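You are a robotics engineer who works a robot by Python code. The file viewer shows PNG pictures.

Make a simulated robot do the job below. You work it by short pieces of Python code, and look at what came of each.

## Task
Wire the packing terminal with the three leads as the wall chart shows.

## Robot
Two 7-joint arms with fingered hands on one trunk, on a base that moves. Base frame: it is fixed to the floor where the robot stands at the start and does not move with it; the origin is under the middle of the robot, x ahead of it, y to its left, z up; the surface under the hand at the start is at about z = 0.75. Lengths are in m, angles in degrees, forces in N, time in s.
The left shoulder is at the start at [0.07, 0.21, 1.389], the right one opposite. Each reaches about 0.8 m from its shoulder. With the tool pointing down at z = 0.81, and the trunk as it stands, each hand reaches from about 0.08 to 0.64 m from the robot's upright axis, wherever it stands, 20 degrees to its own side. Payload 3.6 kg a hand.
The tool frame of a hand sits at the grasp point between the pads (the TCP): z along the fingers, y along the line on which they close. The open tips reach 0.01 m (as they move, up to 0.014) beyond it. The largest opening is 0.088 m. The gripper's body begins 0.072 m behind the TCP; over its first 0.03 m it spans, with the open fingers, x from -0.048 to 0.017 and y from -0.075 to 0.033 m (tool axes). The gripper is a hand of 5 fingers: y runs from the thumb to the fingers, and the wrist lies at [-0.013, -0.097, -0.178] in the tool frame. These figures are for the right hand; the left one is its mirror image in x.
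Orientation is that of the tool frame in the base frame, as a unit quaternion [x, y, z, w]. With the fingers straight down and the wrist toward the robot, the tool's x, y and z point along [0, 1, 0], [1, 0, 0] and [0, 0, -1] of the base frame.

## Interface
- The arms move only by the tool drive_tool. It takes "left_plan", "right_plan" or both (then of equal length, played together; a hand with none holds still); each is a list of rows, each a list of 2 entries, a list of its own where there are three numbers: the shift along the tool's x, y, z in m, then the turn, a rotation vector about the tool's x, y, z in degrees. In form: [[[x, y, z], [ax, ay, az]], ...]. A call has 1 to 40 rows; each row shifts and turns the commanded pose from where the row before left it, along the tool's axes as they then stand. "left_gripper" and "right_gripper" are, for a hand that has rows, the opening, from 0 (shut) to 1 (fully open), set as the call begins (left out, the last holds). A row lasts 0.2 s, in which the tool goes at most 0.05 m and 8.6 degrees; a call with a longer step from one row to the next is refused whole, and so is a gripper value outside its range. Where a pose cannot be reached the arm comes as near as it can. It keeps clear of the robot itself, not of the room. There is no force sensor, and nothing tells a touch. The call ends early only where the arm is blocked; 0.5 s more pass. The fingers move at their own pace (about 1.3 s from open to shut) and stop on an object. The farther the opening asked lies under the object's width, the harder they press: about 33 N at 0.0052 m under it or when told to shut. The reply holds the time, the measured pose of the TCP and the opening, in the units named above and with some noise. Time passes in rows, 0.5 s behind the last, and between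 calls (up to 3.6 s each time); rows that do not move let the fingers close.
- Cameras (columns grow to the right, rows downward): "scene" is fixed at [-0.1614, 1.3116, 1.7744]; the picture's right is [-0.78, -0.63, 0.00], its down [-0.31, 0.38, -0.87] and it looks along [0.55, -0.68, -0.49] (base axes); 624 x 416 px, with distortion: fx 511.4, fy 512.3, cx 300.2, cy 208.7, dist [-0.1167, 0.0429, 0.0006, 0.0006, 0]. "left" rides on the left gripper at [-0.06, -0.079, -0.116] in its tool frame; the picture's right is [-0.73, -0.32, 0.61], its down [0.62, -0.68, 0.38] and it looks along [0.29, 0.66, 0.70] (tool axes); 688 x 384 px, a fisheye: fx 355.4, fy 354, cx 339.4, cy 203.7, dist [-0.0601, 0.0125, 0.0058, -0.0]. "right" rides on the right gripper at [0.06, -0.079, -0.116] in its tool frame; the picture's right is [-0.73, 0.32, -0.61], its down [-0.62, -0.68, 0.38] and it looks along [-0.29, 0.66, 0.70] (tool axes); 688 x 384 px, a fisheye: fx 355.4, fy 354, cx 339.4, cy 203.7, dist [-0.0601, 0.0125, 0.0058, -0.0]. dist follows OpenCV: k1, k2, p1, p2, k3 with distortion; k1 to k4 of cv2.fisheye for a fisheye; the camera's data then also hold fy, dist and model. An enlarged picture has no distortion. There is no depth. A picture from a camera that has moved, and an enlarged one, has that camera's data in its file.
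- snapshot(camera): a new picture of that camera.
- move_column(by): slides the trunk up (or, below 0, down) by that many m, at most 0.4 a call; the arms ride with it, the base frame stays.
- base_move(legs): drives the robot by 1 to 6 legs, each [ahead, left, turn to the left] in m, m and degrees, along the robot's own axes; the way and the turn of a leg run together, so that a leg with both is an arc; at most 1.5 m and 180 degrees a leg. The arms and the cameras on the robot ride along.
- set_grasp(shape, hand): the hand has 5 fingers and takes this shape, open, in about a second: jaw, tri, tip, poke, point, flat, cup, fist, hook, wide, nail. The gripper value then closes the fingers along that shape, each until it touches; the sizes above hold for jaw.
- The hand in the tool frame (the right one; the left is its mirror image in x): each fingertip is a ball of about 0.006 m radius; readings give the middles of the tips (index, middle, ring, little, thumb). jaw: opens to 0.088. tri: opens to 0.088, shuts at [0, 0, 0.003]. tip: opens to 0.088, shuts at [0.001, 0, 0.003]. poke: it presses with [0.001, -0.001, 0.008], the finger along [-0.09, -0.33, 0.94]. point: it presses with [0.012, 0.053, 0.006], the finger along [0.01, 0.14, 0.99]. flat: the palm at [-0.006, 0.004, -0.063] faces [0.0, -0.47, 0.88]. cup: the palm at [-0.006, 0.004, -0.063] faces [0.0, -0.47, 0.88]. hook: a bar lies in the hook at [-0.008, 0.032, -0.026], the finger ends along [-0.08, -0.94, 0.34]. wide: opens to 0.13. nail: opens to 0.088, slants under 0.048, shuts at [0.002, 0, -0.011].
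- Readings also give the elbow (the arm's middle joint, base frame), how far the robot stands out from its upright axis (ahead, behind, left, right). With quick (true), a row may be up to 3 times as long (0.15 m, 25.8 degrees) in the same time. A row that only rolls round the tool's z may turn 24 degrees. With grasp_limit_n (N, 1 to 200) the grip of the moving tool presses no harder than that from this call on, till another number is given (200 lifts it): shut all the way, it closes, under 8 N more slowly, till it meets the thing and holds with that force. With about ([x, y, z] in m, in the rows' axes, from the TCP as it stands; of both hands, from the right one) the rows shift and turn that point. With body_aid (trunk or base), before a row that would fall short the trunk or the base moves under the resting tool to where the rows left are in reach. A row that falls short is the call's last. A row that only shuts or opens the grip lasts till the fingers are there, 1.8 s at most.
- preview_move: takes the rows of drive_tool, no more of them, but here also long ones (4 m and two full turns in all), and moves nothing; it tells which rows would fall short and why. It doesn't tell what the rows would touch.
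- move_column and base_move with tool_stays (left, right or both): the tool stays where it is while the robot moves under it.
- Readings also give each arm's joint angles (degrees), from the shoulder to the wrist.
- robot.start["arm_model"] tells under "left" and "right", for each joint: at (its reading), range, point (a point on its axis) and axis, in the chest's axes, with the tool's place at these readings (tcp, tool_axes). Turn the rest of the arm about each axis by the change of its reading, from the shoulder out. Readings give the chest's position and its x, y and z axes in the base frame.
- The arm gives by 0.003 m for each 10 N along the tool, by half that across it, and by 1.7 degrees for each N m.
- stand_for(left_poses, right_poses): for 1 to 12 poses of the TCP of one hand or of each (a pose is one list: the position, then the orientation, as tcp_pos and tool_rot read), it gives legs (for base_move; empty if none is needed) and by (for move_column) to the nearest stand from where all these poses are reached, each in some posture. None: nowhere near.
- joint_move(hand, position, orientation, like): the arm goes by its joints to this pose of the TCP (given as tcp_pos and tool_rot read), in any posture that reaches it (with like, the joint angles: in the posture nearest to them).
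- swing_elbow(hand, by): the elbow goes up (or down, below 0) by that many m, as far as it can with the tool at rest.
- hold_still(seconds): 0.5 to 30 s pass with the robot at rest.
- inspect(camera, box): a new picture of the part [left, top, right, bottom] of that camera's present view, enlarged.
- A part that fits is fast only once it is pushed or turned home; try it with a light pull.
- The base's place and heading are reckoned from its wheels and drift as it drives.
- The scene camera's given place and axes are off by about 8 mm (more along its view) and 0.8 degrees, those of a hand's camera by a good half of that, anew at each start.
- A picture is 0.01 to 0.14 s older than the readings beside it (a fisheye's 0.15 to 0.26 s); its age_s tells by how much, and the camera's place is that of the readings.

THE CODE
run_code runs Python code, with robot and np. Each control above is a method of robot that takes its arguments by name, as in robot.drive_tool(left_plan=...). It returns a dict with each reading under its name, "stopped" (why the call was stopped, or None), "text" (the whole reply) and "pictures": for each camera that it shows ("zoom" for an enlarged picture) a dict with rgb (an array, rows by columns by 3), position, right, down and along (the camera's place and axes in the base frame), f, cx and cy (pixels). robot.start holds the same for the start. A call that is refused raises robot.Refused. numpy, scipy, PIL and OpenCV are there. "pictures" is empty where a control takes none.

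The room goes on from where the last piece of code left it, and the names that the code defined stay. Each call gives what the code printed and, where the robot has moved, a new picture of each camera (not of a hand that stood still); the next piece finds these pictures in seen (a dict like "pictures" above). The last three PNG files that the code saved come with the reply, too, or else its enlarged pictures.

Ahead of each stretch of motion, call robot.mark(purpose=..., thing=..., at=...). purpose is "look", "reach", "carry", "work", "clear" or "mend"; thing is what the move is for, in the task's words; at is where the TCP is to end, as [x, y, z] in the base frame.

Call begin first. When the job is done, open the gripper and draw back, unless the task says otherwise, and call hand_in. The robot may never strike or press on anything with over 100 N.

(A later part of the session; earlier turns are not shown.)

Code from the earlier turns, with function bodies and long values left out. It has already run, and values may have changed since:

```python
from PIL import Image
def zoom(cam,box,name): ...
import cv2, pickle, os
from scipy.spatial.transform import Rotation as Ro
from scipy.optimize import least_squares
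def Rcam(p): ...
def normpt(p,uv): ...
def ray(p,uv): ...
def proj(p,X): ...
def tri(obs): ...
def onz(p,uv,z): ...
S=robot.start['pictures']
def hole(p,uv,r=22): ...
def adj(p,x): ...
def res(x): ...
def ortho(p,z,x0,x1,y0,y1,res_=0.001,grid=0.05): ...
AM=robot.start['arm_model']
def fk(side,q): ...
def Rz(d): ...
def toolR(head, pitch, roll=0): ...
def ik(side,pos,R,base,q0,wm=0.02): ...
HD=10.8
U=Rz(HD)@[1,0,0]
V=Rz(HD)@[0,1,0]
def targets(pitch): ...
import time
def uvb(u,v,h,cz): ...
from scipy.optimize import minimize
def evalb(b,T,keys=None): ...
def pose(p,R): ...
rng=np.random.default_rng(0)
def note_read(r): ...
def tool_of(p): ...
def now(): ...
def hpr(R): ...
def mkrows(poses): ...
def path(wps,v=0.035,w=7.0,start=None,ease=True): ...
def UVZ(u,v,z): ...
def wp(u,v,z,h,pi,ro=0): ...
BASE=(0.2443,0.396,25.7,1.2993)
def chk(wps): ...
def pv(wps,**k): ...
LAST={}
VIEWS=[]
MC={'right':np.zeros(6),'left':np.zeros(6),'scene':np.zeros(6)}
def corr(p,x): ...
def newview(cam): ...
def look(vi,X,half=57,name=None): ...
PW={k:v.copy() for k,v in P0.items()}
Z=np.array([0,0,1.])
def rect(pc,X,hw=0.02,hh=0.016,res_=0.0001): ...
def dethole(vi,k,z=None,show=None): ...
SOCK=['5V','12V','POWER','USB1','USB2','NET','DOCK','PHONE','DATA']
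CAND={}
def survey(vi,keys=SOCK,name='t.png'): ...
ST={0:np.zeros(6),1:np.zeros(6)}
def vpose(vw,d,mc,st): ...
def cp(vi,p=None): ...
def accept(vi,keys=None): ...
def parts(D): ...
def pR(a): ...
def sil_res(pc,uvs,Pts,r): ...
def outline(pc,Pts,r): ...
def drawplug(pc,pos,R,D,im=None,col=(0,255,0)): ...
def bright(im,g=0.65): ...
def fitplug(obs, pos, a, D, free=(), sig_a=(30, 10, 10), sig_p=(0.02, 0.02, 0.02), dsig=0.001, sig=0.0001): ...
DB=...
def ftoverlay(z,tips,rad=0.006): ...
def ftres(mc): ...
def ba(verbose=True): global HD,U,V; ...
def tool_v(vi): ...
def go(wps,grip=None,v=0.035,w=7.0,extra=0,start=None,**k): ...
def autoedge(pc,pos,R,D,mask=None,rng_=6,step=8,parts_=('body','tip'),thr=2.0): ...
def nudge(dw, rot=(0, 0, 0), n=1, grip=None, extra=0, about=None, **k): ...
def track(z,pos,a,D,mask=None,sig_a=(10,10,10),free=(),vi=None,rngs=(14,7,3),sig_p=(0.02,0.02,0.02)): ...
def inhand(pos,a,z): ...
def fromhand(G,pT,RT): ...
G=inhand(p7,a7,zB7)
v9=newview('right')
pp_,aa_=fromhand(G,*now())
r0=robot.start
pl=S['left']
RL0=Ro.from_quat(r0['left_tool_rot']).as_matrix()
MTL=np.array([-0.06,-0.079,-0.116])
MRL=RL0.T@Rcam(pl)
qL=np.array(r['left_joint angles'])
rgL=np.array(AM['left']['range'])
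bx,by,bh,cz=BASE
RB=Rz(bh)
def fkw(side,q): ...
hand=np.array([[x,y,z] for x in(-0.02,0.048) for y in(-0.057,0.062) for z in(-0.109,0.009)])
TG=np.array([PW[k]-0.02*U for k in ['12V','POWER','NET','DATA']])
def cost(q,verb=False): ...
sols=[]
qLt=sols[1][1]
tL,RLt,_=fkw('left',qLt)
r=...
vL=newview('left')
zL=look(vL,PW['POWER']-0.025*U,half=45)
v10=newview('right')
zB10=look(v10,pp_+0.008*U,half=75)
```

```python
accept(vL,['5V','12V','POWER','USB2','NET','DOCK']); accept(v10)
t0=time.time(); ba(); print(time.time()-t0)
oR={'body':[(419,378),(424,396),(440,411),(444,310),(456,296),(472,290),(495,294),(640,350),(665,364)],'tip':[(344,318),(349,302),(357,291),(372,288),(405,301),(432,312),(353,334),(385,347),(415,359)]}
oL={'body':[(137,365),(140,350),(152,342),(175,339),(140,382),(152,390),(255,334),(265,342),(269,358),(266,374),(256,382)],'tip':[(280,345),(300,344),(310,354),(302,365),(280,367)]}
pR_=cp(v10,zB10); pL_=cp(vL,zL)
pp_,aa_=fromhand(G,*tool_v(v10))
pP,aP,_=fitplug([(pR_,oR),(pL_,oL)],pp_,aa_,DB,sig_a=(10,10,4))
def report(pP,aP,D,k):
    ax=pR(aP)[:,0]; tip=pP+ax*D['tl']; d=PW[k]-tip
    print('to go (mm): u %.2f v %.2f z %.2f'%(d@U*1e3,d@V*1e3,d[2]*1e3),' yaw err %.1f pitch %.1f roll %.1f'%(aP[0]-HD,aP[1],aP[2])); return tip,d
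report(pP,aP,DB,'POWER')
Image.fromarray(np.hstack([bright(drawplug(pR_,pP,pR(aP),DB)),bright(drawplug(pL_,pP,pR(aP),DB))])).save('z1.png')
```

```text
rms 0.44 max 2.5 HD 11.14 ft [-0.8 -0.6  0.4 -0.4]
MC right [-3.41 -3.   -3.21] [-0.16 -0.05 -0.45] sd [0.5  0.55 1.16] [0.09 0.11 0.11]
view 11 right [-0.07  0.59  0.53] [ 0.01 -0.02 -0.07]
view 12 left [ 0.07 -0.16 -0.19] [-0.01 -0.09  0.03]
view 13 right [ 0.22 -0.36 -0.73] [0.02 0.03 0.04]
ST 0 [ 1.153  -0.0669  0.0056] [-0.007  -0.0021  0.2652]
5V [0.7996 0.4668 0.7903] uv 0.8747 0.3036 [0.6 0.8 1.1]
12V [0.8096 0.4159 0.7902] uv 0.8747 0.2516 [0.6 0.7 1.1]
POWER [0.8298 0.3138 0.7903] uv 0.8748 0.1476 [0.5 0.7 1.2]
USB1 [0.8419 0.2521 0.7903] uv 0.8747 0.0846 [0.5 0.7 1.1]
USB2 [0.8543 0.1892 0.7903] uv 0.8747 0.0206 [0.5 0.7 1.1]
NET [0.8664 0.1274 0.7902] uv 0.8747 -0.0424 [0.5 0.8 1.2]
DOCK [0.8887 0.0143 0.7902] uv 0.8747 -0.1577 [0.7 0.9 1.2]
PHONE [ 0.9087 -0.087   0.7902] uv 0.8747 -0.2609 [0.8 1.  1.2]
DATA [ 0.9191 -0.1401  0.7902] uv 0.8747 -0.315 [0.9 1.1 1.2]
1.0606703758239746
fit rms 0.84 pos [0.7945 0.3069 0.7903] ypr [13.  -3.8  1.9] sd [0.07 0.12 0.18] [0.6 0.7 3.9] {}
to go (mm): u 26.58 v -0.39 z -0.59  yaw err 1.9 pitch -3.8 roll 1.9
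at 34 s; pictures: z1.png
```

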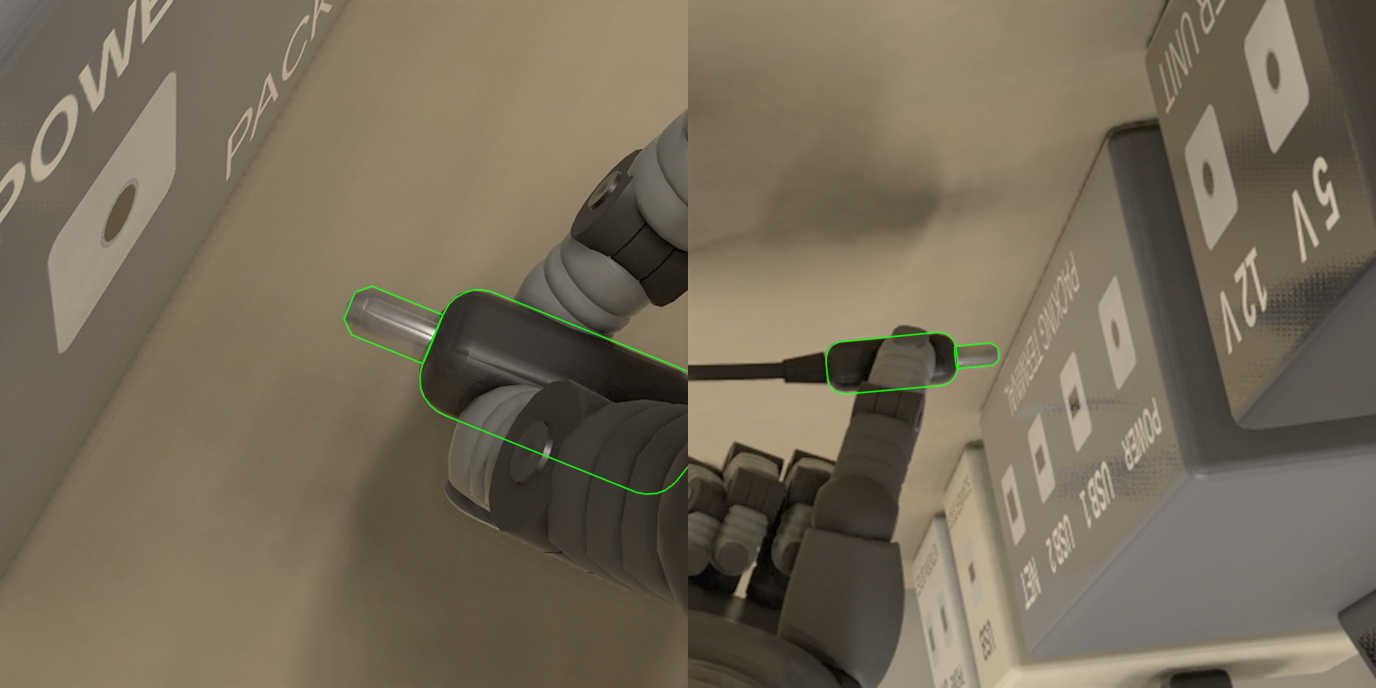

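```python
def register(vi,keys,main=None):
    vw=VIEWS[vi]; ks=[k for k in keys if (vi,k) in CAND]
    def res(y):
        d=(y-1)*1e-3; t,R=vpose(vw,d,MC[vw['cam']],ST[vw['stand']]); r=[]
        for k in ks:
            c=R.T@(PW[k]-t); r.append((c[:2]/c[2]-CAND[(vi,k)])/(0.00015 if k==main else 0.0008))
        r+= [d[:3]/0.0007,d[3:]/np.radians(0.12)]
        return np.concatenate(r)
    s=least_squares(res,np.ones(6),diff_step=1e-3); vw['d']=(s.x-1)*1e-3
    print('reg',vw['cam'],ks,(vw['d'][:3]*1e3).round(2),np.degrees(vw['d'][3:]).round(2),'rms %.2f'%np.sqrt(np.mean(s.fun**2)))
def alignrot(aP,roll=True,yaw_t=0,pitch_t=0):
    Rt=pR([HD+yaw_t,pitch_t,0 if roll else aP[2]])
    return np.degrees(Ro.from_matrix(Rt@pR(aP).T).as_rotvec())
def prev_nudge(dw,rot,n,about):
    p,R=now(); poses=[]
    for i in range(n+1):
        Q=Ro.from_rotvec(np.radians(rot)*i/n).as_matrix(); c=np.array(about)
        poses.append((c+Q@(p-c)+np.array(dw)*i/n,Q@R))
    return robot.preview_move(right_plan=mkrows(poses))['text'].split('\n')[0]
tip,d=report(pP,aP,DB,'POWER'); rot=alignrot(aP,roll=False); print(rot)
tv=tool_v(v10); G=(tv[1].T@(pP-tv[0]),tv[1].T@pR(aP))
txt=prev_nudge(d+0.012*U,rot,5,tip); print(txt)
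if 'every row' in txt:
    r=nudge(d-0.004*U,rot,n=3,about=tip,extra=1)
def measure(k,D,others,maskR=None,maskL=None,name='z1.png',rngs=(10,5,3),sig_a=(4,4,3),fit=True,halfR=70):
    global G,MEAS
    vr=newview('right'); vl=newview('left')
    for vi in(vr,vl):
        survey(vi,[k]+others,name='t3.png'); register(vi,[k]+others,k)
    if os.path.exists('t3.png'): os.remove('t3.png')
    pos,a=fromhand(G,*tool_v(vr))
    zr=look(vr,pos,half=halfR); zl=look(vl,pos,half=40)
    pr,pl_=cp(vr,zr),cp(vl,zl); a0=a; oR=oL={}
    if fit:
        for rg_ in rngs:
            mR=lambda p:(maskR is None or maskR(pr,pos,a,p)); mL=lambda p:(maskL is None or maskL(pl_,pos,a,p))
            oR=autoedge(pr,pos,pR(a),D,mR,rng_=rg_); oL=autoedge(pl_,pos,pR(a),D,mL,rng_=max(3,rg_//2),step=5)
            pos,a,_=fitplug([(pr,oR),(pl_,oL)],pos,a0,D,sig_a=sig_a)
    ims=[]
    for pc,o in((pr,oR),(pl_,oL)):
        im=bright(drawplug(pc,pos,pR(a),D))
        for kk in o:
            for q in o[kk]: cv2.circle(im,(int(round(q[0])),int(round(q[1]))),1,(255,0,0),-1)
        q=proj(pc,PW[k]); cv2.drawMarker(im,(int(round(q[0])),int(round(q[1]))),(0,255,255),cv2.MARKER_CROSS,10)
        ims.append(im)
    Image.fromarray(np.hstack(ims)).save(name)
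    MEAS=dict(vr=vr,vl=vl,pr=pr,pl=pl_,pos=pos,a=a)
    tip,d=report(pos,a,D,k); return pos,a,tip,d
def thumbmask(pc,pos,a,p,rad=0.0095):
    # leave out outline points that the thumb hides
    pT,RT=now(); t_=np.array(LAST['r']['right_fingertips'][4])
    A=proj(pc,pT+RT@(t_+[0,0,0.002])); B=proj(pc,pT+RT@(t_+[0.0,-0.028,-0.055])); s=np.clip((p-A)@(B-A)/((B-A)@(B-A)),0,1)
    rr=(rad+0.006*s)*pc['f']/np.linalg.norm(pos-pc['position'])
    return np.linalg.norm(p-(A+s*(B-A)))>rr
_now=now
NOWC={}
def now():
    t=LAST.get('r',{}).get('t')
    if NOWC.get('t')!=t or t is None: NOWC['t']=t; NOWC['v']=_now()
    return NOWC['v']
pP,aP,tip,d=measure('POWER',DB,['USB1','USB2'],thumbmask,thumbmask)
```

```text
to go (mm): u 26.58 v -0.39 z -0.59  yaw err 1.9 pitch -3.8 roll 1.9
[-0.7927  3.7081 -1.8519]
every row is in reach
stopped None t 39.4 tcp [0.8022 0.3082 0.7951] [ 7.21 24.28 -0.01] read [0.8027, 0.3081, 0.7934] w 0.0048 q [4.1, -1.5, 0.7, 83.0, -44.6, -80.6, 121.3]
tips [0.0009, 0.0072, 0.0036] [0.0015, -0.0122, 0.0015]
14 ['USB1', 'USB2']
reg right ['USB1', 'USB2'] [0.23 0.02 0.42] [-0.06  0.   -0.  ] rms 0.44
15 ['POWER', 'USB1']
reg left ['POWER', 'USB1'] [-0.17 -0.06  0.06] [-0.01 -0.05 -0.  ] rms 0.27
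fit rms 2.17 pos [0.8165 0.3129 0.7911] ypr [10.3 -1.8  2.4] sd [0.04 0.06 0.08] [0.2 0.3 2.4] {}
fit rms 0.97 pos [0.8165 0.3129 0.7911] ypr [10.6 -2.4  9.1] sd [0.04 0.05 0.07] [0.2 0.2 2. ] {}
fit rms 0.79 pos [0.8165 0.3129 0.7911] ypr [10.4 -2.3  9. ] sd [0.04 0.05 0.07] [0.2 0.2 2.1] {}
to go (mm): u 3.87 v -1.55 z -1.19  yaw err -0.7 pitch -2.3 roll 9.0
at 40 s; pictures: scene, right, z1.png
```

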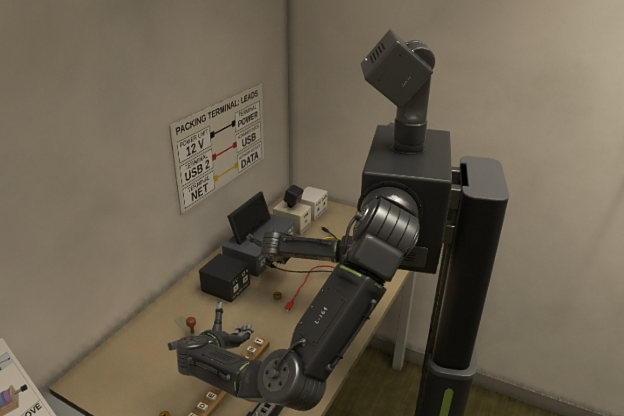

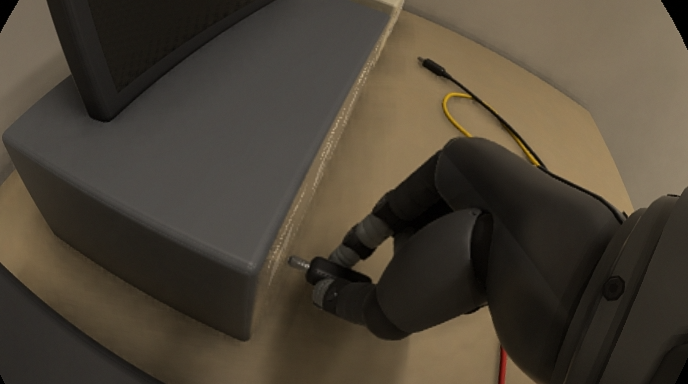

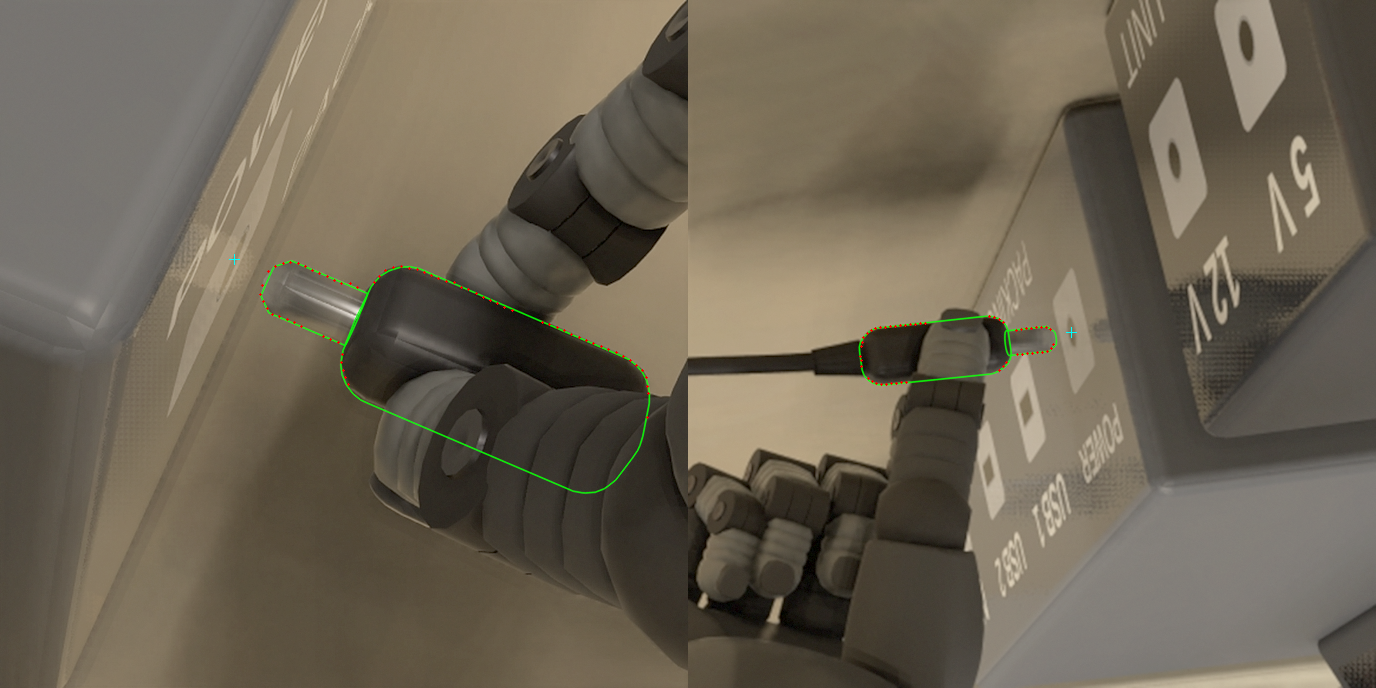

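```python
def setG():
    global G
    tv=tool_v(MEAS['vr']); G=(tv[1].T@(MEAS['pos']-tv[0]),tv[1].T@pR(MEAS['a']))
setG()
r=nudge(d-0.0012*U,n=1,extra=1)
pP,aP,tip,d=measure('POWER',DB,['USB1','USB2'],thumbmask,thumbmask,rngs=(8,3))
```

```text
stopped None t 40.7 tcp [0.8057 0.3061 0.7924] [ 7.22 24.31 -0.08] read [0.8058, 0.3065, 0.7915] w 0.0048 q [4.6, -1.3, 0.9, 82.0, -44.4, -80.1, 121.4]
tips [0.0009, 0.0072, 0.0036] [0.0015, -0.0122, 0.0015]
16 ['USB1']
reg right ['USB1'] [-0.01  0.21  0.02] [-0.02 -0.   -0.  ] rms 0.13
17 ['USB1', 'USB2']
reg left ['USB1', 'USB2'] [ 0.09 -0.27  0.54] [ 0.75 -0.06 -0.24] rms 9.78
fit rms 1.79 pos [0.8202 0.3112 0.7888] ypr [10.5 -2.6  6.4] sd [0.05 0.12 0.2 ] [0.3 0.5 3. ] {}
fit rms 0.96 pos [0.8201 0.3113 0.7889] ypr [10.3 -2.3  7.6] sd [0.05 0.13 0.21] [0.4 0.6 2.9] {}
to go (mm): u 0.63 v 0.75 z 1.00  yaw err -0.9 pitch -2.3 roll 7.6
at 41 s; pictures: scene, right, z1.png
```

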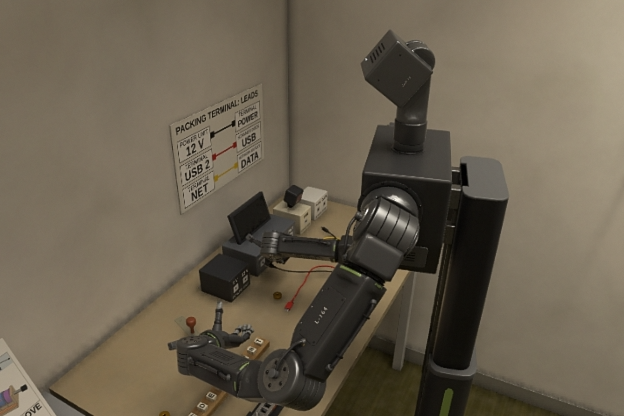

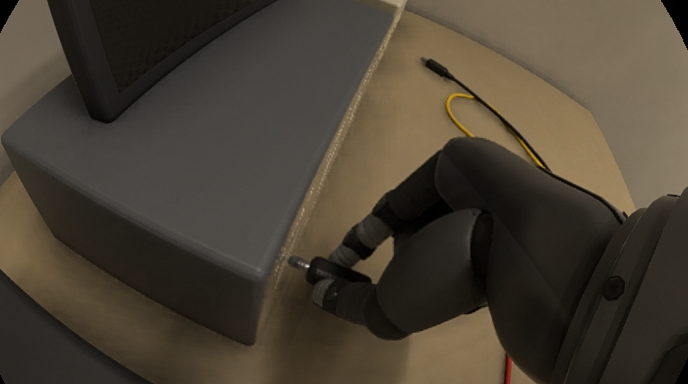

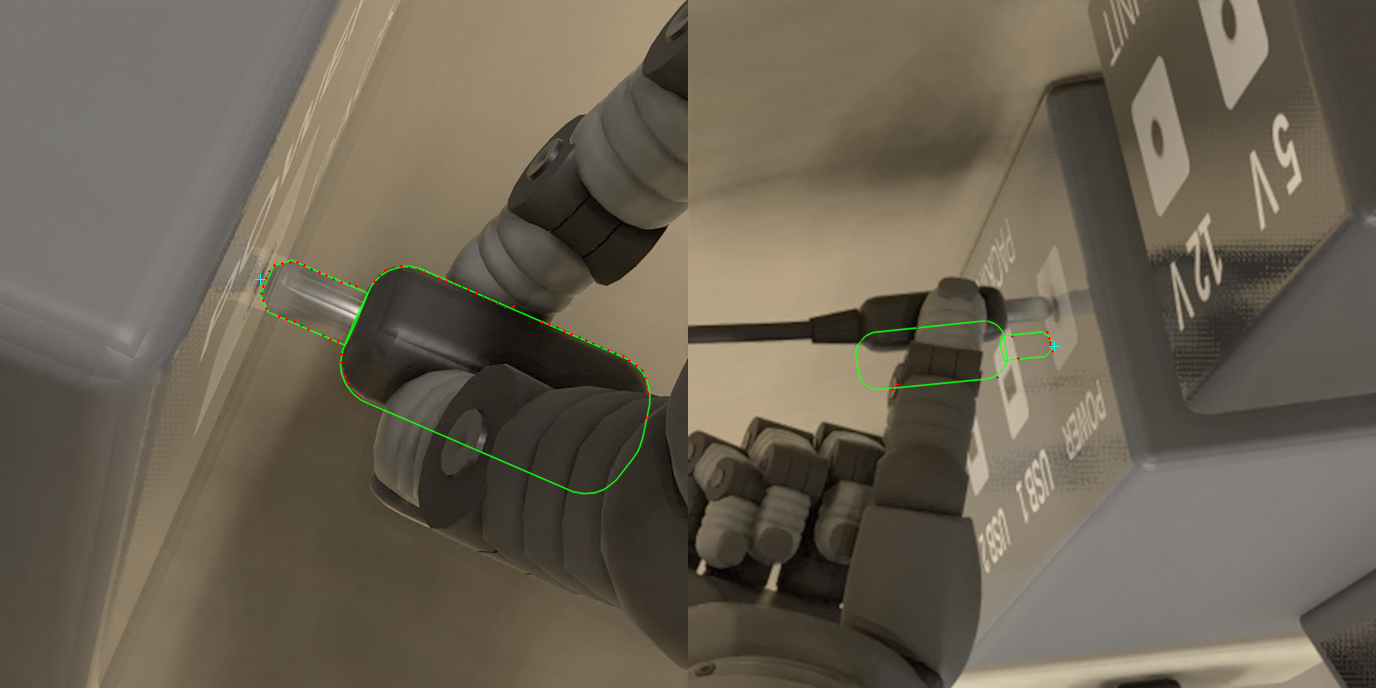

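```python
def register(vi,keys,main=None):
    vw=VIEWS[vi]; vw['d']=np.zeros(6); t,R=vpose(vw,vw['d'],MC[vw['cam']],ST[vw['stand']]); ks=[]
    for k in keys:
        if (vi,k) in CAND:
            c=R.T@(PW[k]-t); e=np.linalg.norm(c[:2]/c[2]-CAND[(vi,k)])/(1+np.sum((c[:2]/c[2])**2))
            graze=(PW[k]-t)@U/np.linalg.norm(PW[k]-t)
            if e<0.004+0.002/np.linalg.norm(c) and graze>0.085: ks.append(k)
    def res(y):
        d=(y-1)*1e-3; t,R=vpose(vw,d,MC[vw['cam']],ST[vw['stand']]); r=[]
        for k in ks:
            c=R.T@(PW[k]-t); r.append((c[:2]/c[2]-CAND[(vi,k)])/(0.0002 if k==main else 0.0005))
        r+= [d[:3]/0.0007,d[3:]/np.radians(0.12)]
        return np.concatenate(r)
    s=least_squares(res,np.ones(6),diff_step=1e-3,loss='soft_l1'); vw['d']=(s.x-1)*1e-3
    print('reg',vw['cam'],ks,(vw['d'][:3]*1e3).round(2),np.degrees(vw['d'][3:]).round(2),'rms %.2f'%np.sqrt(np.mean(s.fun**2)))
pP,aP,tip,d=measure('POWER',DB,['5V','12V','USB2','NET'],thumbmask,thumbmask,rngs=(10,4))
```

```text
18 []
reg right [] [0. 0. 0.] [0. 0. 0.] rms 0.00
19 ['5V', '12V', 'USB2']
reg left ['5V', '12V'] [-0.12 -0.02  0.03] [ 0.   -0.05  0.  ] rms 0.22
fit rms 1.77 pos [0.8203 0.311  0.789 ] ypr [10.5 -2.7 10.4] sd [0.04 0.05 0.07] [0.2 0.2 1.7] {}
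fit rms 0.77 pos [0.8202 0.311  0.789 ] ypr [10.6 -2.9 11.2] sd [0.04 0.05 0.07] [0.2 0.2 1.8] {}
to go (mm): u 0.54 v 0.94 z 0.84  yaw err -0.5 pitch -2.9 roll 11.2
at 41 s; pictures: z1.png
```

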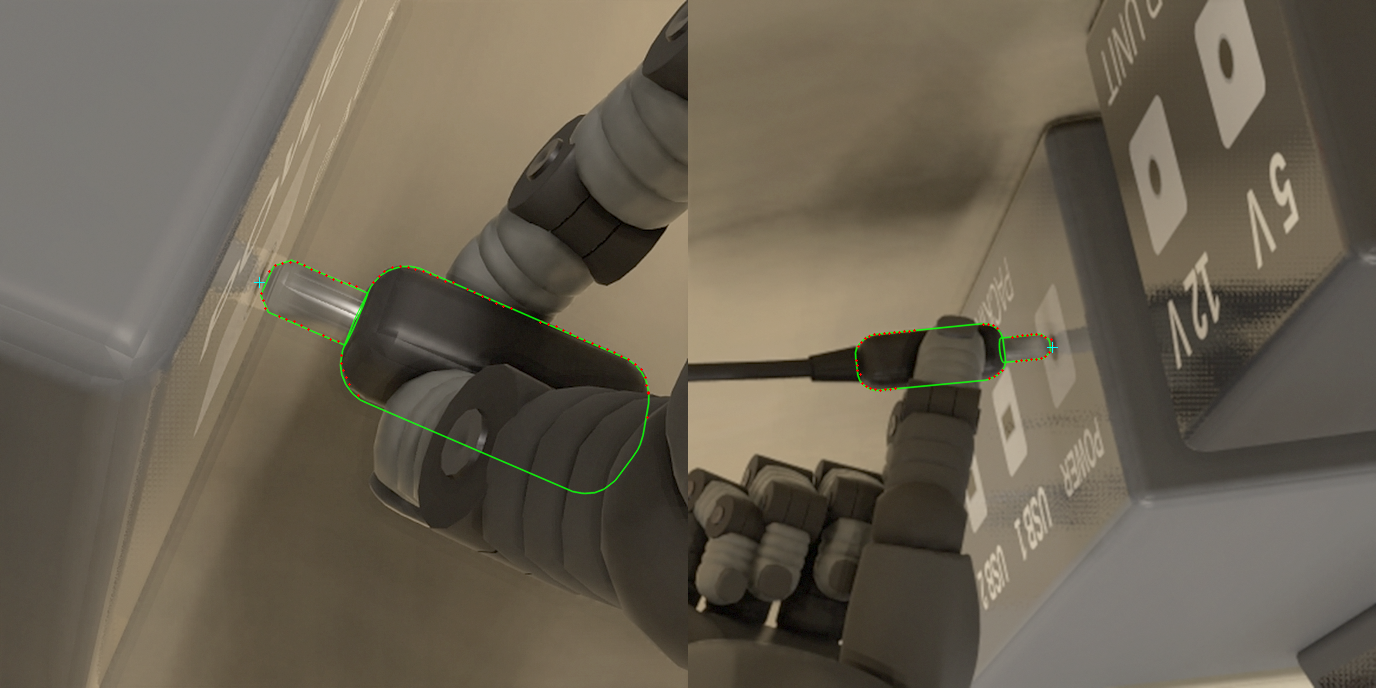

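```python
setG()
robot.mark(purpose='work',thing='black lead plug into terminal POWER',at=[0.816,0.309,0.792])
r=nudge(0.0005*V+0.0005*Z+0.0075*U,n=4,extra=0)
pP,aP,tip,d=measure('POWER',DB,['5V','12V','USB2','NET'],fit=False)
```

```text
stopped None t 42.7 tcp [0.811  0.3073 0.7937] [ 7.14 24.15 -0.12] read [0.8113, 0.3088, 0.7934] w 0.0042 q [6.0, -1.2, 1.1, 80.6, -44.4, -80.1, 121.3]
tips [0.0014, 0.0084, 0.004] [-0.0016, -0.0096, 0.0012]
20 []
reg right [] [0. 0. 0.] [0. 0. 0.] rms 0.00
21 ['5V', '12V']
reg left ['5V', '12V'] [-0.15  0.13  0.09] [-0.02 -0.07  0.01] rms 0.27
to go (mm): u -4.92 v 0.75 z -0.35  yaw err -0.6 pitch -2.7 roll 11.2
at 43 s; pictures: scene, right, z1.png
```

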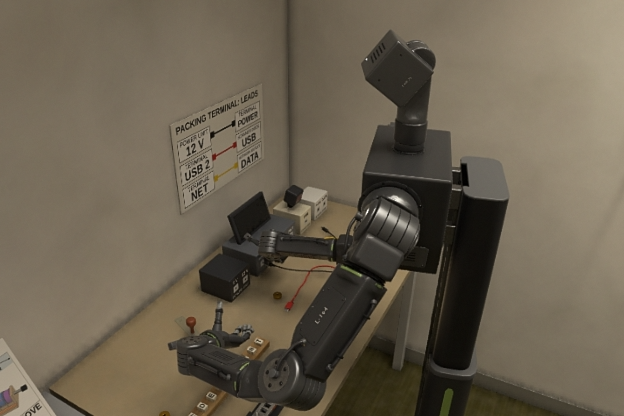

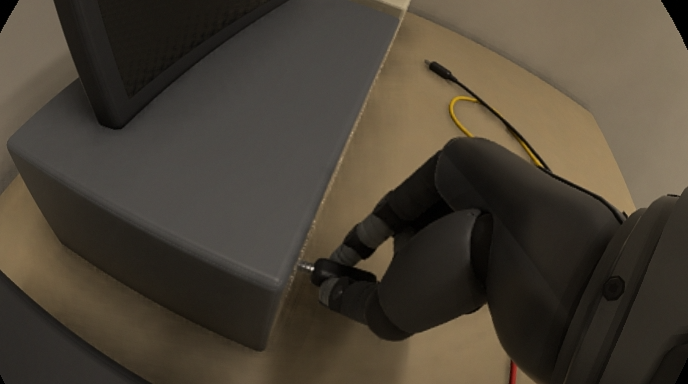

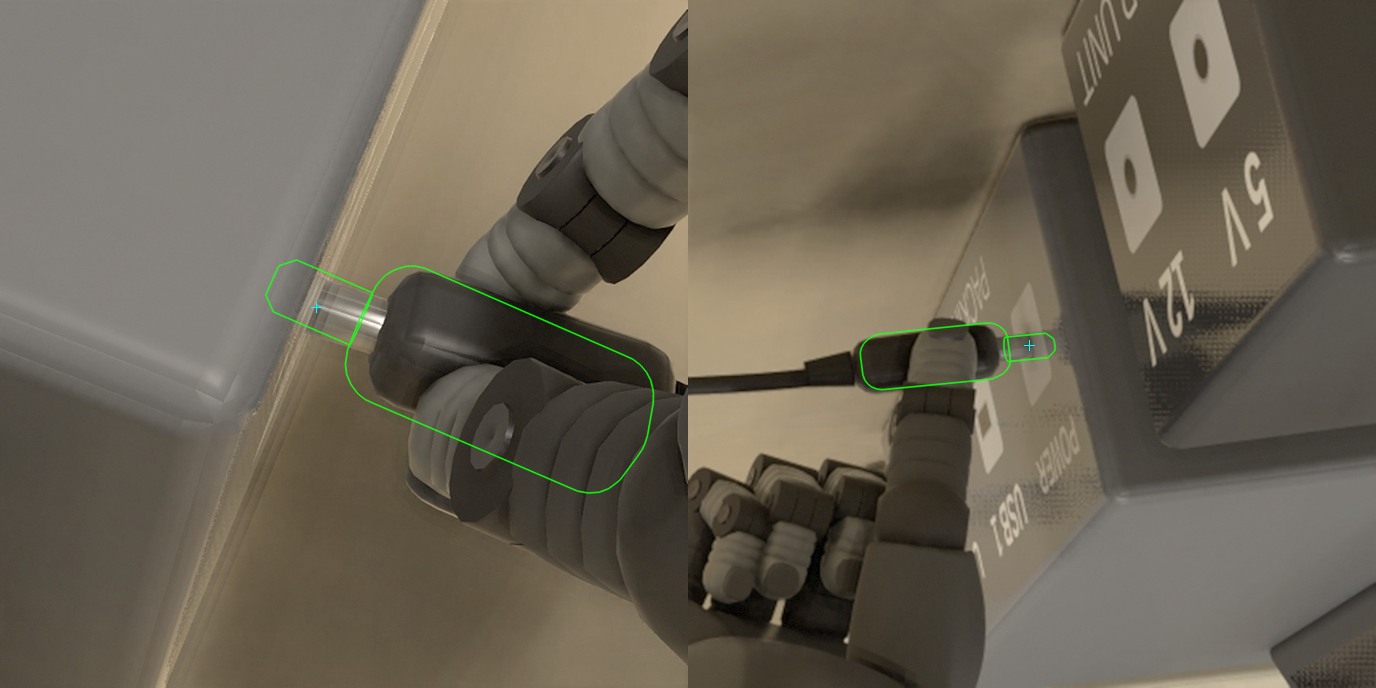

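```python
def refit(k,D,shift=0,rngs=(12,6,3),sig_a=(4,4,3),name='z1.png',a0=None,pos=None,maskfn=None):
    pr,pl_=MEAS['pr'],MEAS['pl']; pos=(MEAS['pos'] if pos is None else np.array(pos))+shift*U; a=MEAS['a'] if a0 is None else np.array(a0,float); a0=a
    def facemask(pc,p):
        # leave out the part of the tip that is inside the socket or hidden by the face
        A=proj(pc,pos); B=proj(pc,pos+pR(a)[:,0]*max(0.0,(PW[k]-pos)@U-0.0015)+1e-5*U); e=(B-A)/np.linalg.norm(B-A)
        return (p-B)@e<0
    for rg_ in rngs:
        mk=lambda pc:(lambda p:thumbmask(pc,pos,a,p) and facemask(pc,p) and (maskfn is None or maskfn(pc,p)))
        oR=autoedge(pr,pos,pR(a),D,mk(pr),rng_=rg_); oL=autoedge(pl_,pos,pR(a),D,mk(pl_),rng_=max(3,rg_//2),step=5)
        pos,a,_=fitplug([(pr,oR),(pl_,oL)],pos,a0,D,sig_a=sig_a)
    ims=[]
    for pc,o in((pr,oR),(pl_,oL)):
        im=bright(drawplug(pc,pos,pR(a),D))
        for kk in o:
            for q in o[kk]: cv2.circle(im,(int(round(q[0])),int(round(q[1]))),1,(255,0,0),-1)
        q=proj(pc,PW[k]); cv2.drawMarker(im,(int(round(q[0])),int(round(q[1]))),(0,255,255),cv2.MARKER_CROSS,10)
        ims.append(im)
    Image.fromarray(np.hstack(ims)).save(name)
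    MEAS['pos']=pos; MEAS['a']=a
    print('gap body-face %.2f mm'%((PW[k]-pos)@U*1e3))
    tip,d=report(pos,a,D,k); return pos,a,tip,d
pP,aP,tip,d=refit('POWER',DB,shift=-0.002)
```

```text
fit rms 1.92 pos [0.8234 0.3119 0.7899] ypr [14.5 -1.5 12.2] sd [0.06 0.09 0.13] [0.5 0.4 1.8] {}
fit rms 1.12 pos [0.8234 0.3119 0.7899] ypr [15.8 -2.1 12.5] sd [0.05 0.07 0.11] [0.3 0.3 1.8] {}
fit rms 0.85 pos [0.8235 0.3119 0.79  ] ypr [15.8 -2.1 12.6] sd [0.05 0.07 0.1 ] [0.2 0.3 1.8] {}
gap body-face 6.53 mm
to go (mm): u -2.81 v -0.15 z -0.01  yaw err 4.7 pitch -2.1 roll 12.6
at 43 s; pictures: z1.png
```

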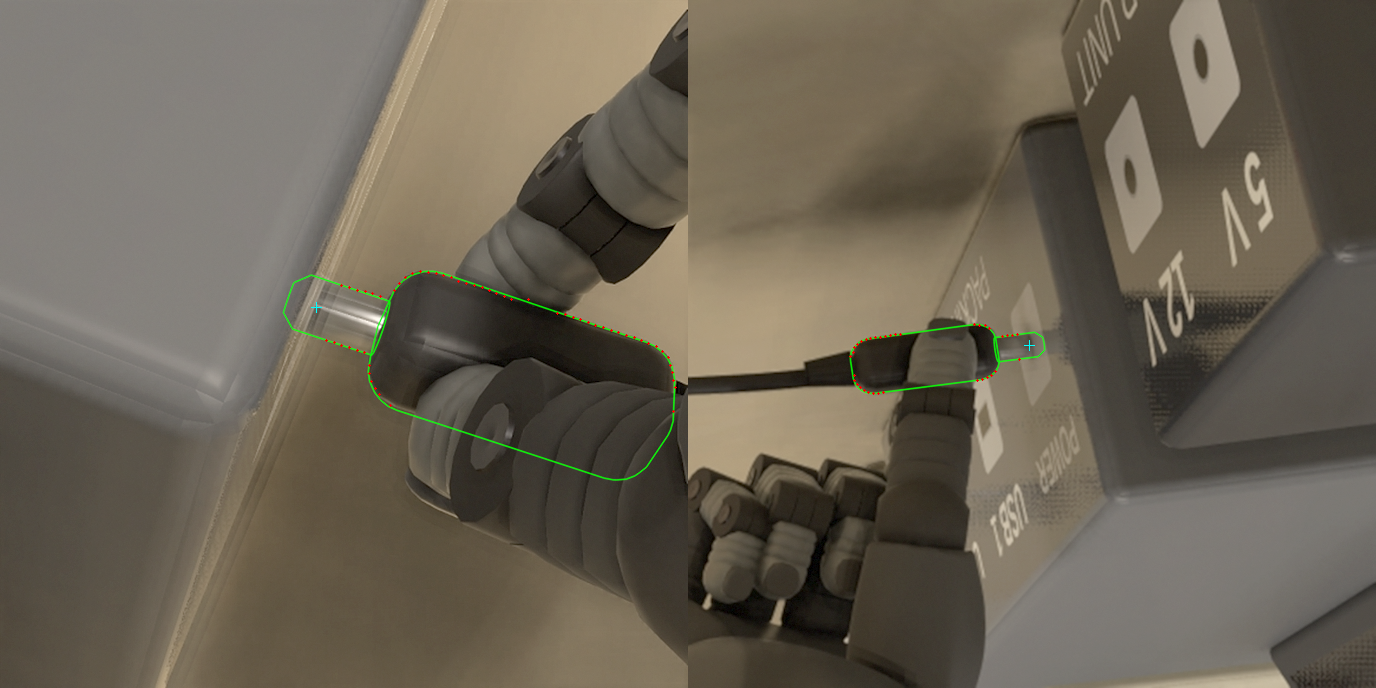

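```python
setG()
txt=prev_nudge(0.008*U+0.0005*V,[0,0,-3.5],4,tip); print(txt)
if 'every row' in txt:
    r=nudge(0.005*U+0.0005*V,[0,0,-3.5],n=4,about=tip)
    pP,aP,tip,d=measure('POWER',DB,['5V','12V'],fit=False)
    pP,aP,tip,d=refit('POWER',DB,shift=-0.001)
```

```text
every row is in reach
stopped None t 44.0 tcp [0.8131 0.311  0.7922] [ 3.61 23.73 -0.37] read [0.8126, 0.3103, 0.7926] w 0.0048 q [8.5, -3.1, 3.0, 77.6, -46.9, -81.5, 122.9]
tips [-0.0004, 0.0103, 0.0042] [-0.003, -0.0052, -0.0004]
22 []
reg right [] [0. 0. 0.] [0. 0. 0.] rms 0.00
23 ['5V', '12V']
reg left ['5V', '12V'] [-0.26  0.26  0.13] [-0.07 -0.09  0.03] rms 0.38
to go (mm): u -5.66 v -1.92 z 1.65  yaw err 1.2 pitch -1.7 roll 12.4
fit rms 1.65 pos [0.8245 0.3118 0.7876] ypr [ 2.   1.5 12.9] sd [0.08 0.66 0.29] [1.9 0.9 2.8] {}
fit rms 0.92 pos [0.8246 0.3122 0.7877] ypr [ 6.1  0.2 12.8] sd [0.11 0.17 0.22] [1.5 0.9 2.7] {}
fit rms 0.86 pos [0.8245 0.3124 0.7879] ypr [ 5.1  0.2 12.8] sd [0.09 0.16 0.19] [1.4 0.8 2.8] {}
gap body-face 5.50 mm
to go (mm): u -3.82 v 1.37 z 2.41  yaw err -6.0 pitch 0.2 roll 12.8
at 44 s; pictures: scene, right, z1.png
```

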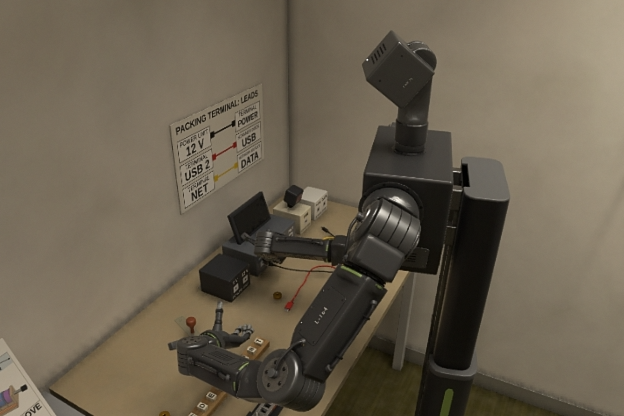

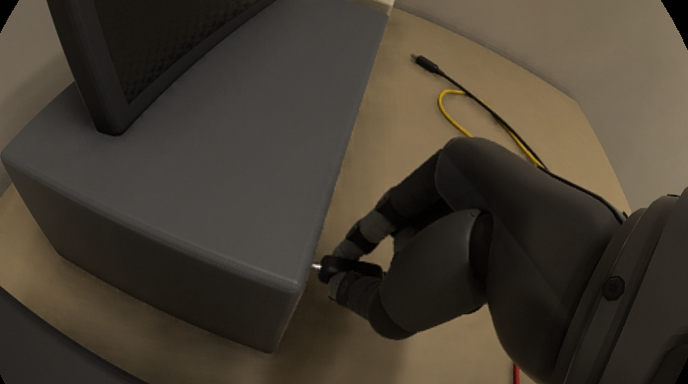

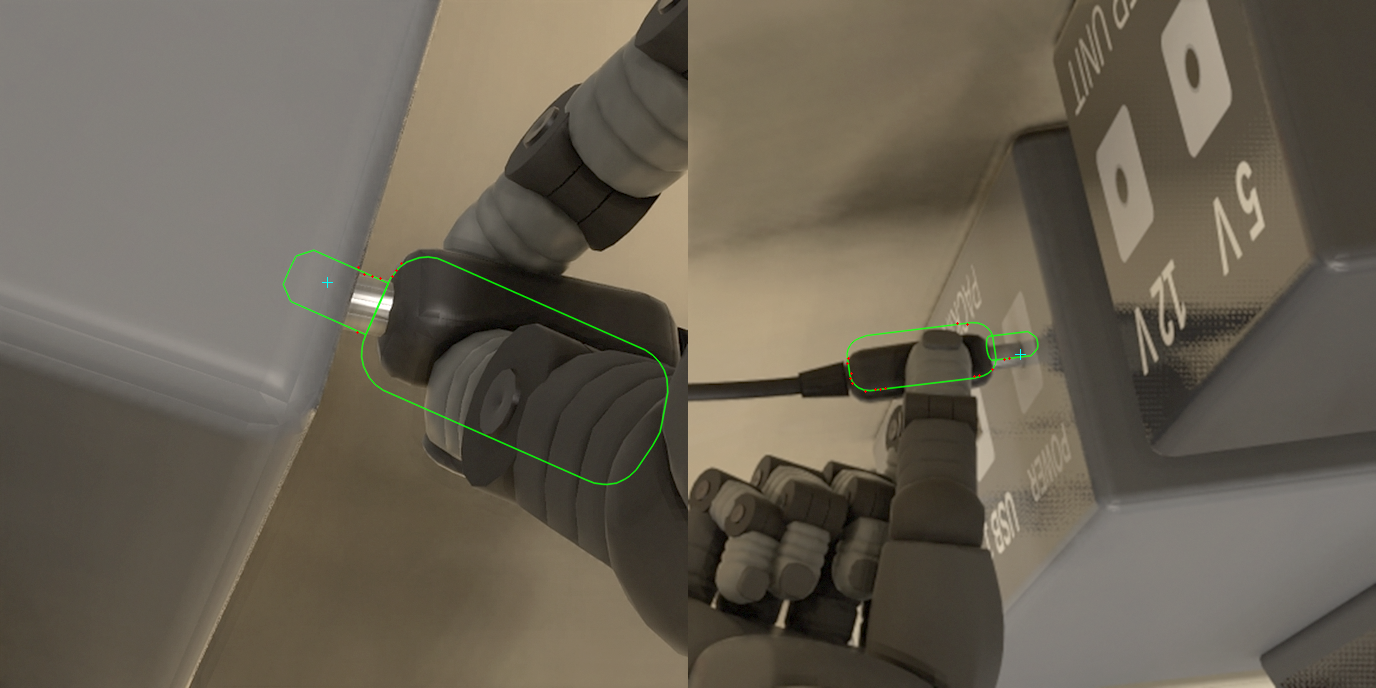

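```python
oR={'body':[(392,282),(402,260),(420,250),(445,251),(580,279),(630,290),(655,298),(669,313),(380,340),(382,362),(393,377),(415,384)],'tip':[(368,271),(388,275),(350,326),(372,332)]}
oL={'body':[(157,372),(161,355),(172,347),(200,343),(162,395),(175,402),(205,399),(288,334),(300,341),(307,358),(304,378),(295,386)],'tip':[(315,346),(328,344),(315,368),(328,366)]}
pP,aP,_=fitplug([(MEAS['pr'],oR),(MEAS['pl'],oL)],[0.8235,0.3119,0.79],[18,0,12],DB,sig_a=(8,8,8))
pP,aP,tip,d=refit('POWER',DB,pos=pP,a0=aP,rngs=(4,3),sig_a=(4,4,6))
zz=look(MEAS['vl'],PW['POWER']-0.012*U,half=15); im=cv2.resize(bright(zz['rgb'])[172:516,172:516],None,fx=2.5,fy=2.5,interpolation=cv2.INTER_CUBIC)[::-1,::-1]
Image.fromarray(im).save('z2.png')
```

```text
fit rms 1.24 pos [0.8236 0.3131 0.7907] ypr [19.  -3.3  8.2] sd [0.08 0.13 0.18] [0.6 0.6 3.5] {}
fit rms 0.87 pos [0.8236 0.3132 0.7905] ypr [19.5 -2.8 15.7] sd [0.05 0.1  0.12] [0.3 0.4 2.3] {}
fit rms 0.80 pos [0.8235 0.3133 0.7905] ypr [19.8 -2.8 15.8] sd [0.05 0.09 0.12] [0.3 0.4 1.9] {}
gap body-face 6.26 mm
to go (mm): u -3.00 v -2.14 z -0.70  yaw err 8.7 pitch -2.8 roll 15.8
at 44 s; pictures: z1.png, z2.png
```

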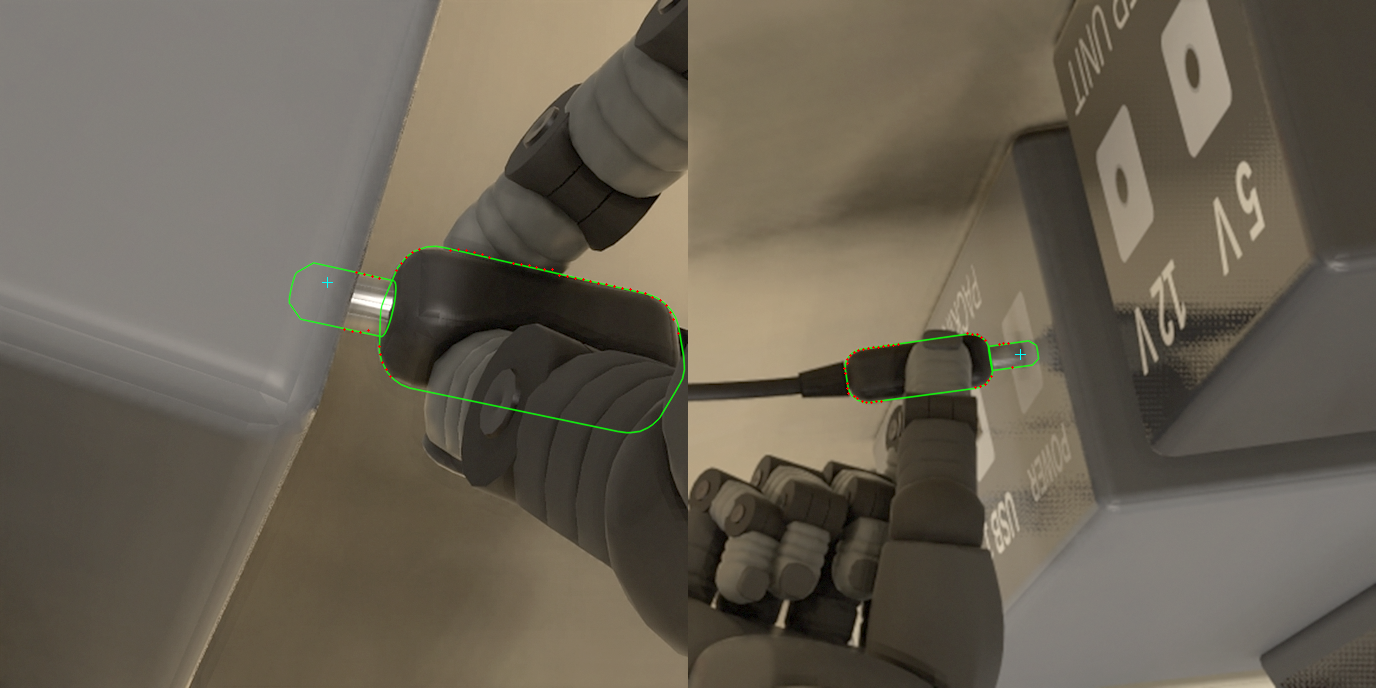

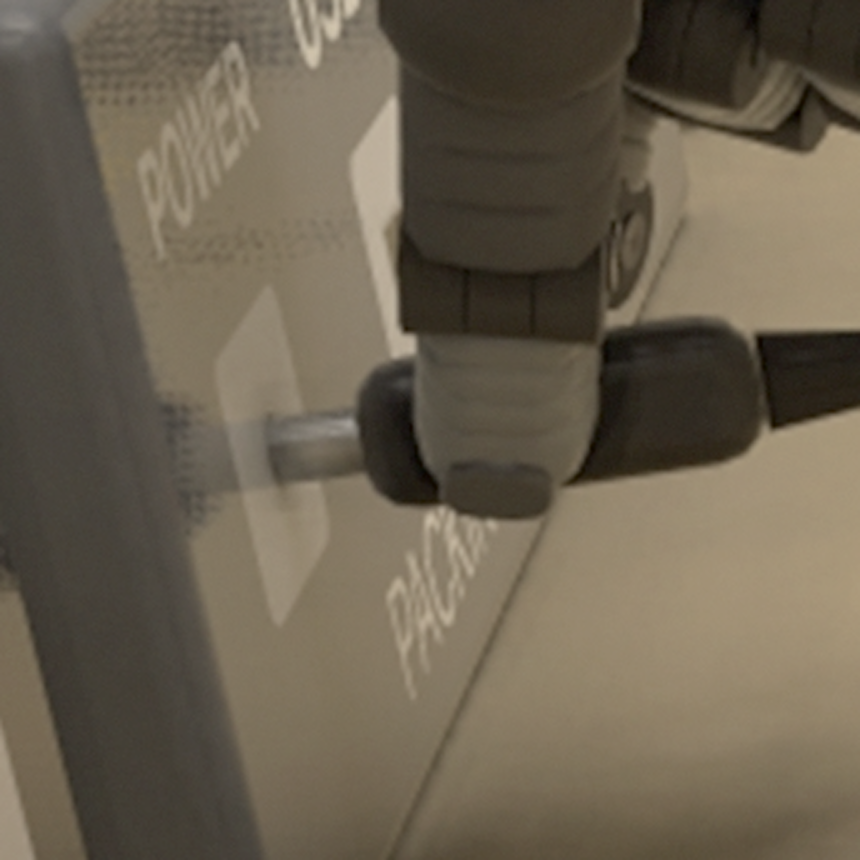

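```python
setG()
txt=prev_nudge(0.004*V+0.001*Z,[0,0,0],4,tip); print(txt)
def quick(k,D,others,shift=0,sig_a=(6,4,3),rngs=(16,9,5,3)):
    measure(k,D,others,fit=False)
    return refit(k,D,shift=shift,rngs=rngs,sig_a=sig_a)
if 'every row' in txt:
    r=nudge(0.004*V+0.001*Z,n=4,extra=1)
    pP,aP,tip,d=measure('POWER',DB,['5V','12V'],fit=False)
```

```text
every row is in reach
stopped None t 45.4 tcp [0.8123 0.3141 0.7943] [ 3.75 23.83 -0.47] read [0.8126, 0.3153, 0.7945] w 0.0063 q [8.5, -3.5, 2.7, 77.7, -47.2, -81.8, 123.0]
tips [0.0001, 0.0111, 0.0035] [0.0004, -0.006, -0.0004]
24 []
reg right [] [0. 0. 0.] [0. 0. 0.] rms 0.00
25 ['5V', '12V']
reg left ['5V', '12V'] [-0.18  0.27  0.09] [-0.08 -0.07  0.03] rms 0.35
to go (mm): u -2.86 v -5.38 z -2.84  yaw err 8.8 pitch -2.9 roll 15.7
at 45 s; pictures: scene, right, z1.png
```

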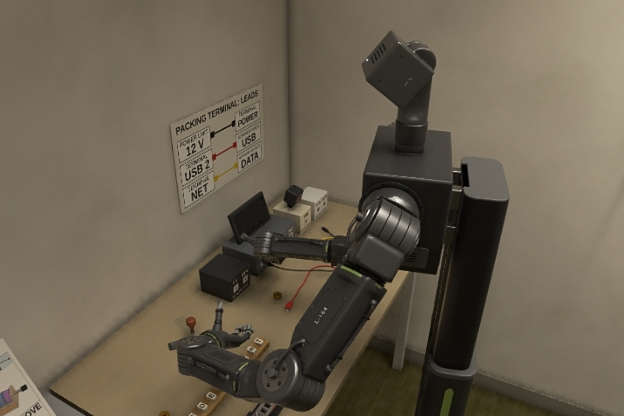

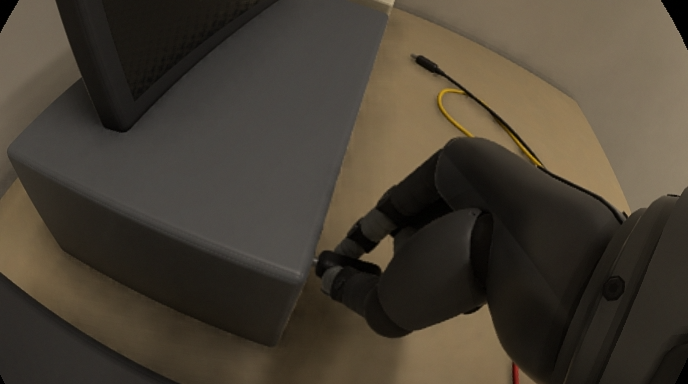

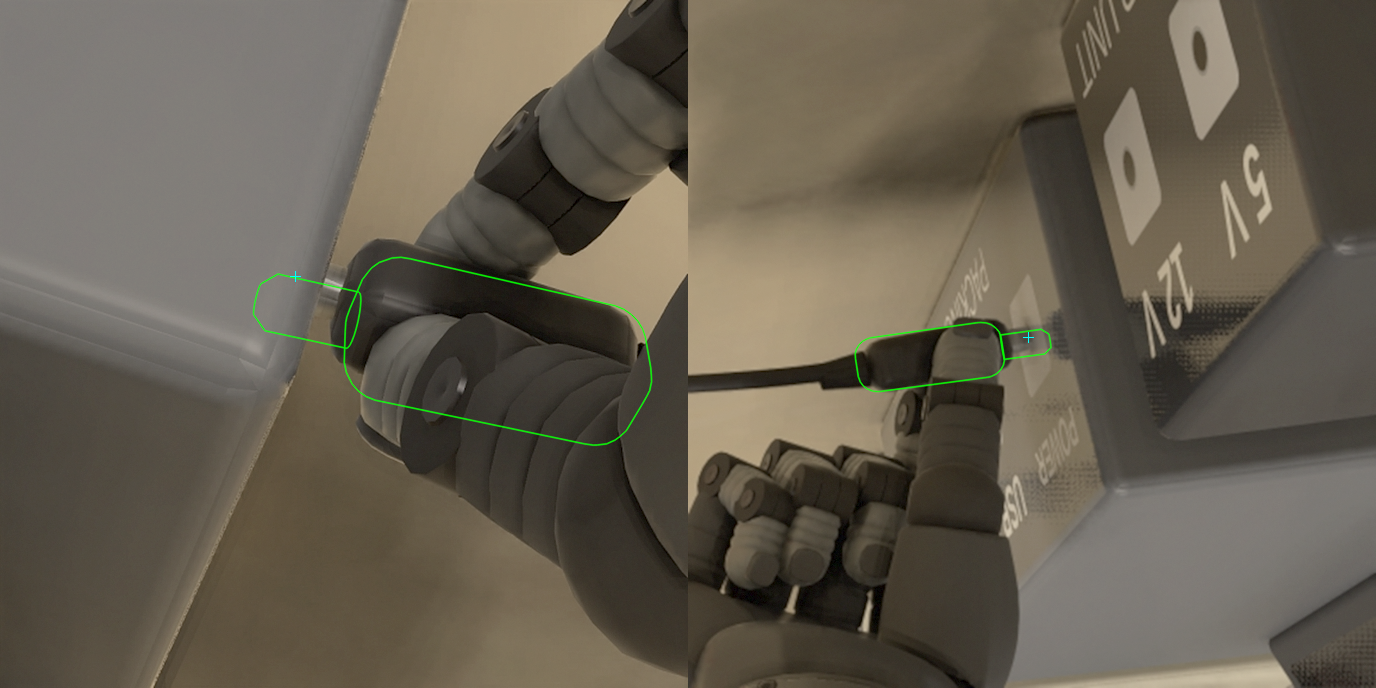

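```python
oR={'body':[(345,268),(352,252),(366,241),(385,239),(412,245),(545,282),(590,294),(622,310),(634,328),(332,330),(334,352),(345,368),(358,374)],'tip':[(333,262),(343,265),(315,316),(327,320)]}
oL={'body':[(180,365),(183,350),(195,340),(225,333),(240,330),(185,381),(200,391),(235,385),(322,340),(320,358),(316,326)],'tip':[(328,328),(338,326),(328,352),(338,350)]}
pP,aP,_=fitplug([(MEAS['pr'],oR),(MEAS['pl'],oL)],[0.826,0.313,0.79],[14,2,12],DB,sig_a=(8,8,8))
pP,aP,tip,d=refit('POWER',DB,pos=pP,a0=aP,rngs=(4,3),sig_a=(4,4,6))
def side(k,name='z2.png',back=0.012):
    zz=look(MEAS['vl'],PW[k]-back*U,half=15); im=cv2.resize(bright(zz['rgb'])[172:516,172:516],None,fx=2.2,fy=2.2,interpolation=cv2.INTER_CUBIC)[::-1,::-1]
    Image.fromarray(im).save(name)
side('POWER')
```

```text
fit rms 1.64 pos [0.8253 0.3136 0.7908] ypr [12.1  2.8 14.5] sd [0.07 0.13 0.18] [0.6 0.7 5. ] {}
fit rms 1.38 pos [0.825  0.3136 0.7909] ypr [11.3  2.7 15. ] sd [0.05 0.14 0.16] [0.5 0.5 2.8] {}
fit rms 0.95 pos [0.825  0.3137 0.7909] ypr [11.3  2.6 15.3] sd [0.05 0.14 0.17] [0.4 0.5 3. ] {}
gap body-face 4.72 mm
to go (mm): u -4.65 v -0.81 z -0.21  yaw err 0.2 pitch 2.6 roll 15.3
at 45 s; pictures: z1.png, z2.png
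```

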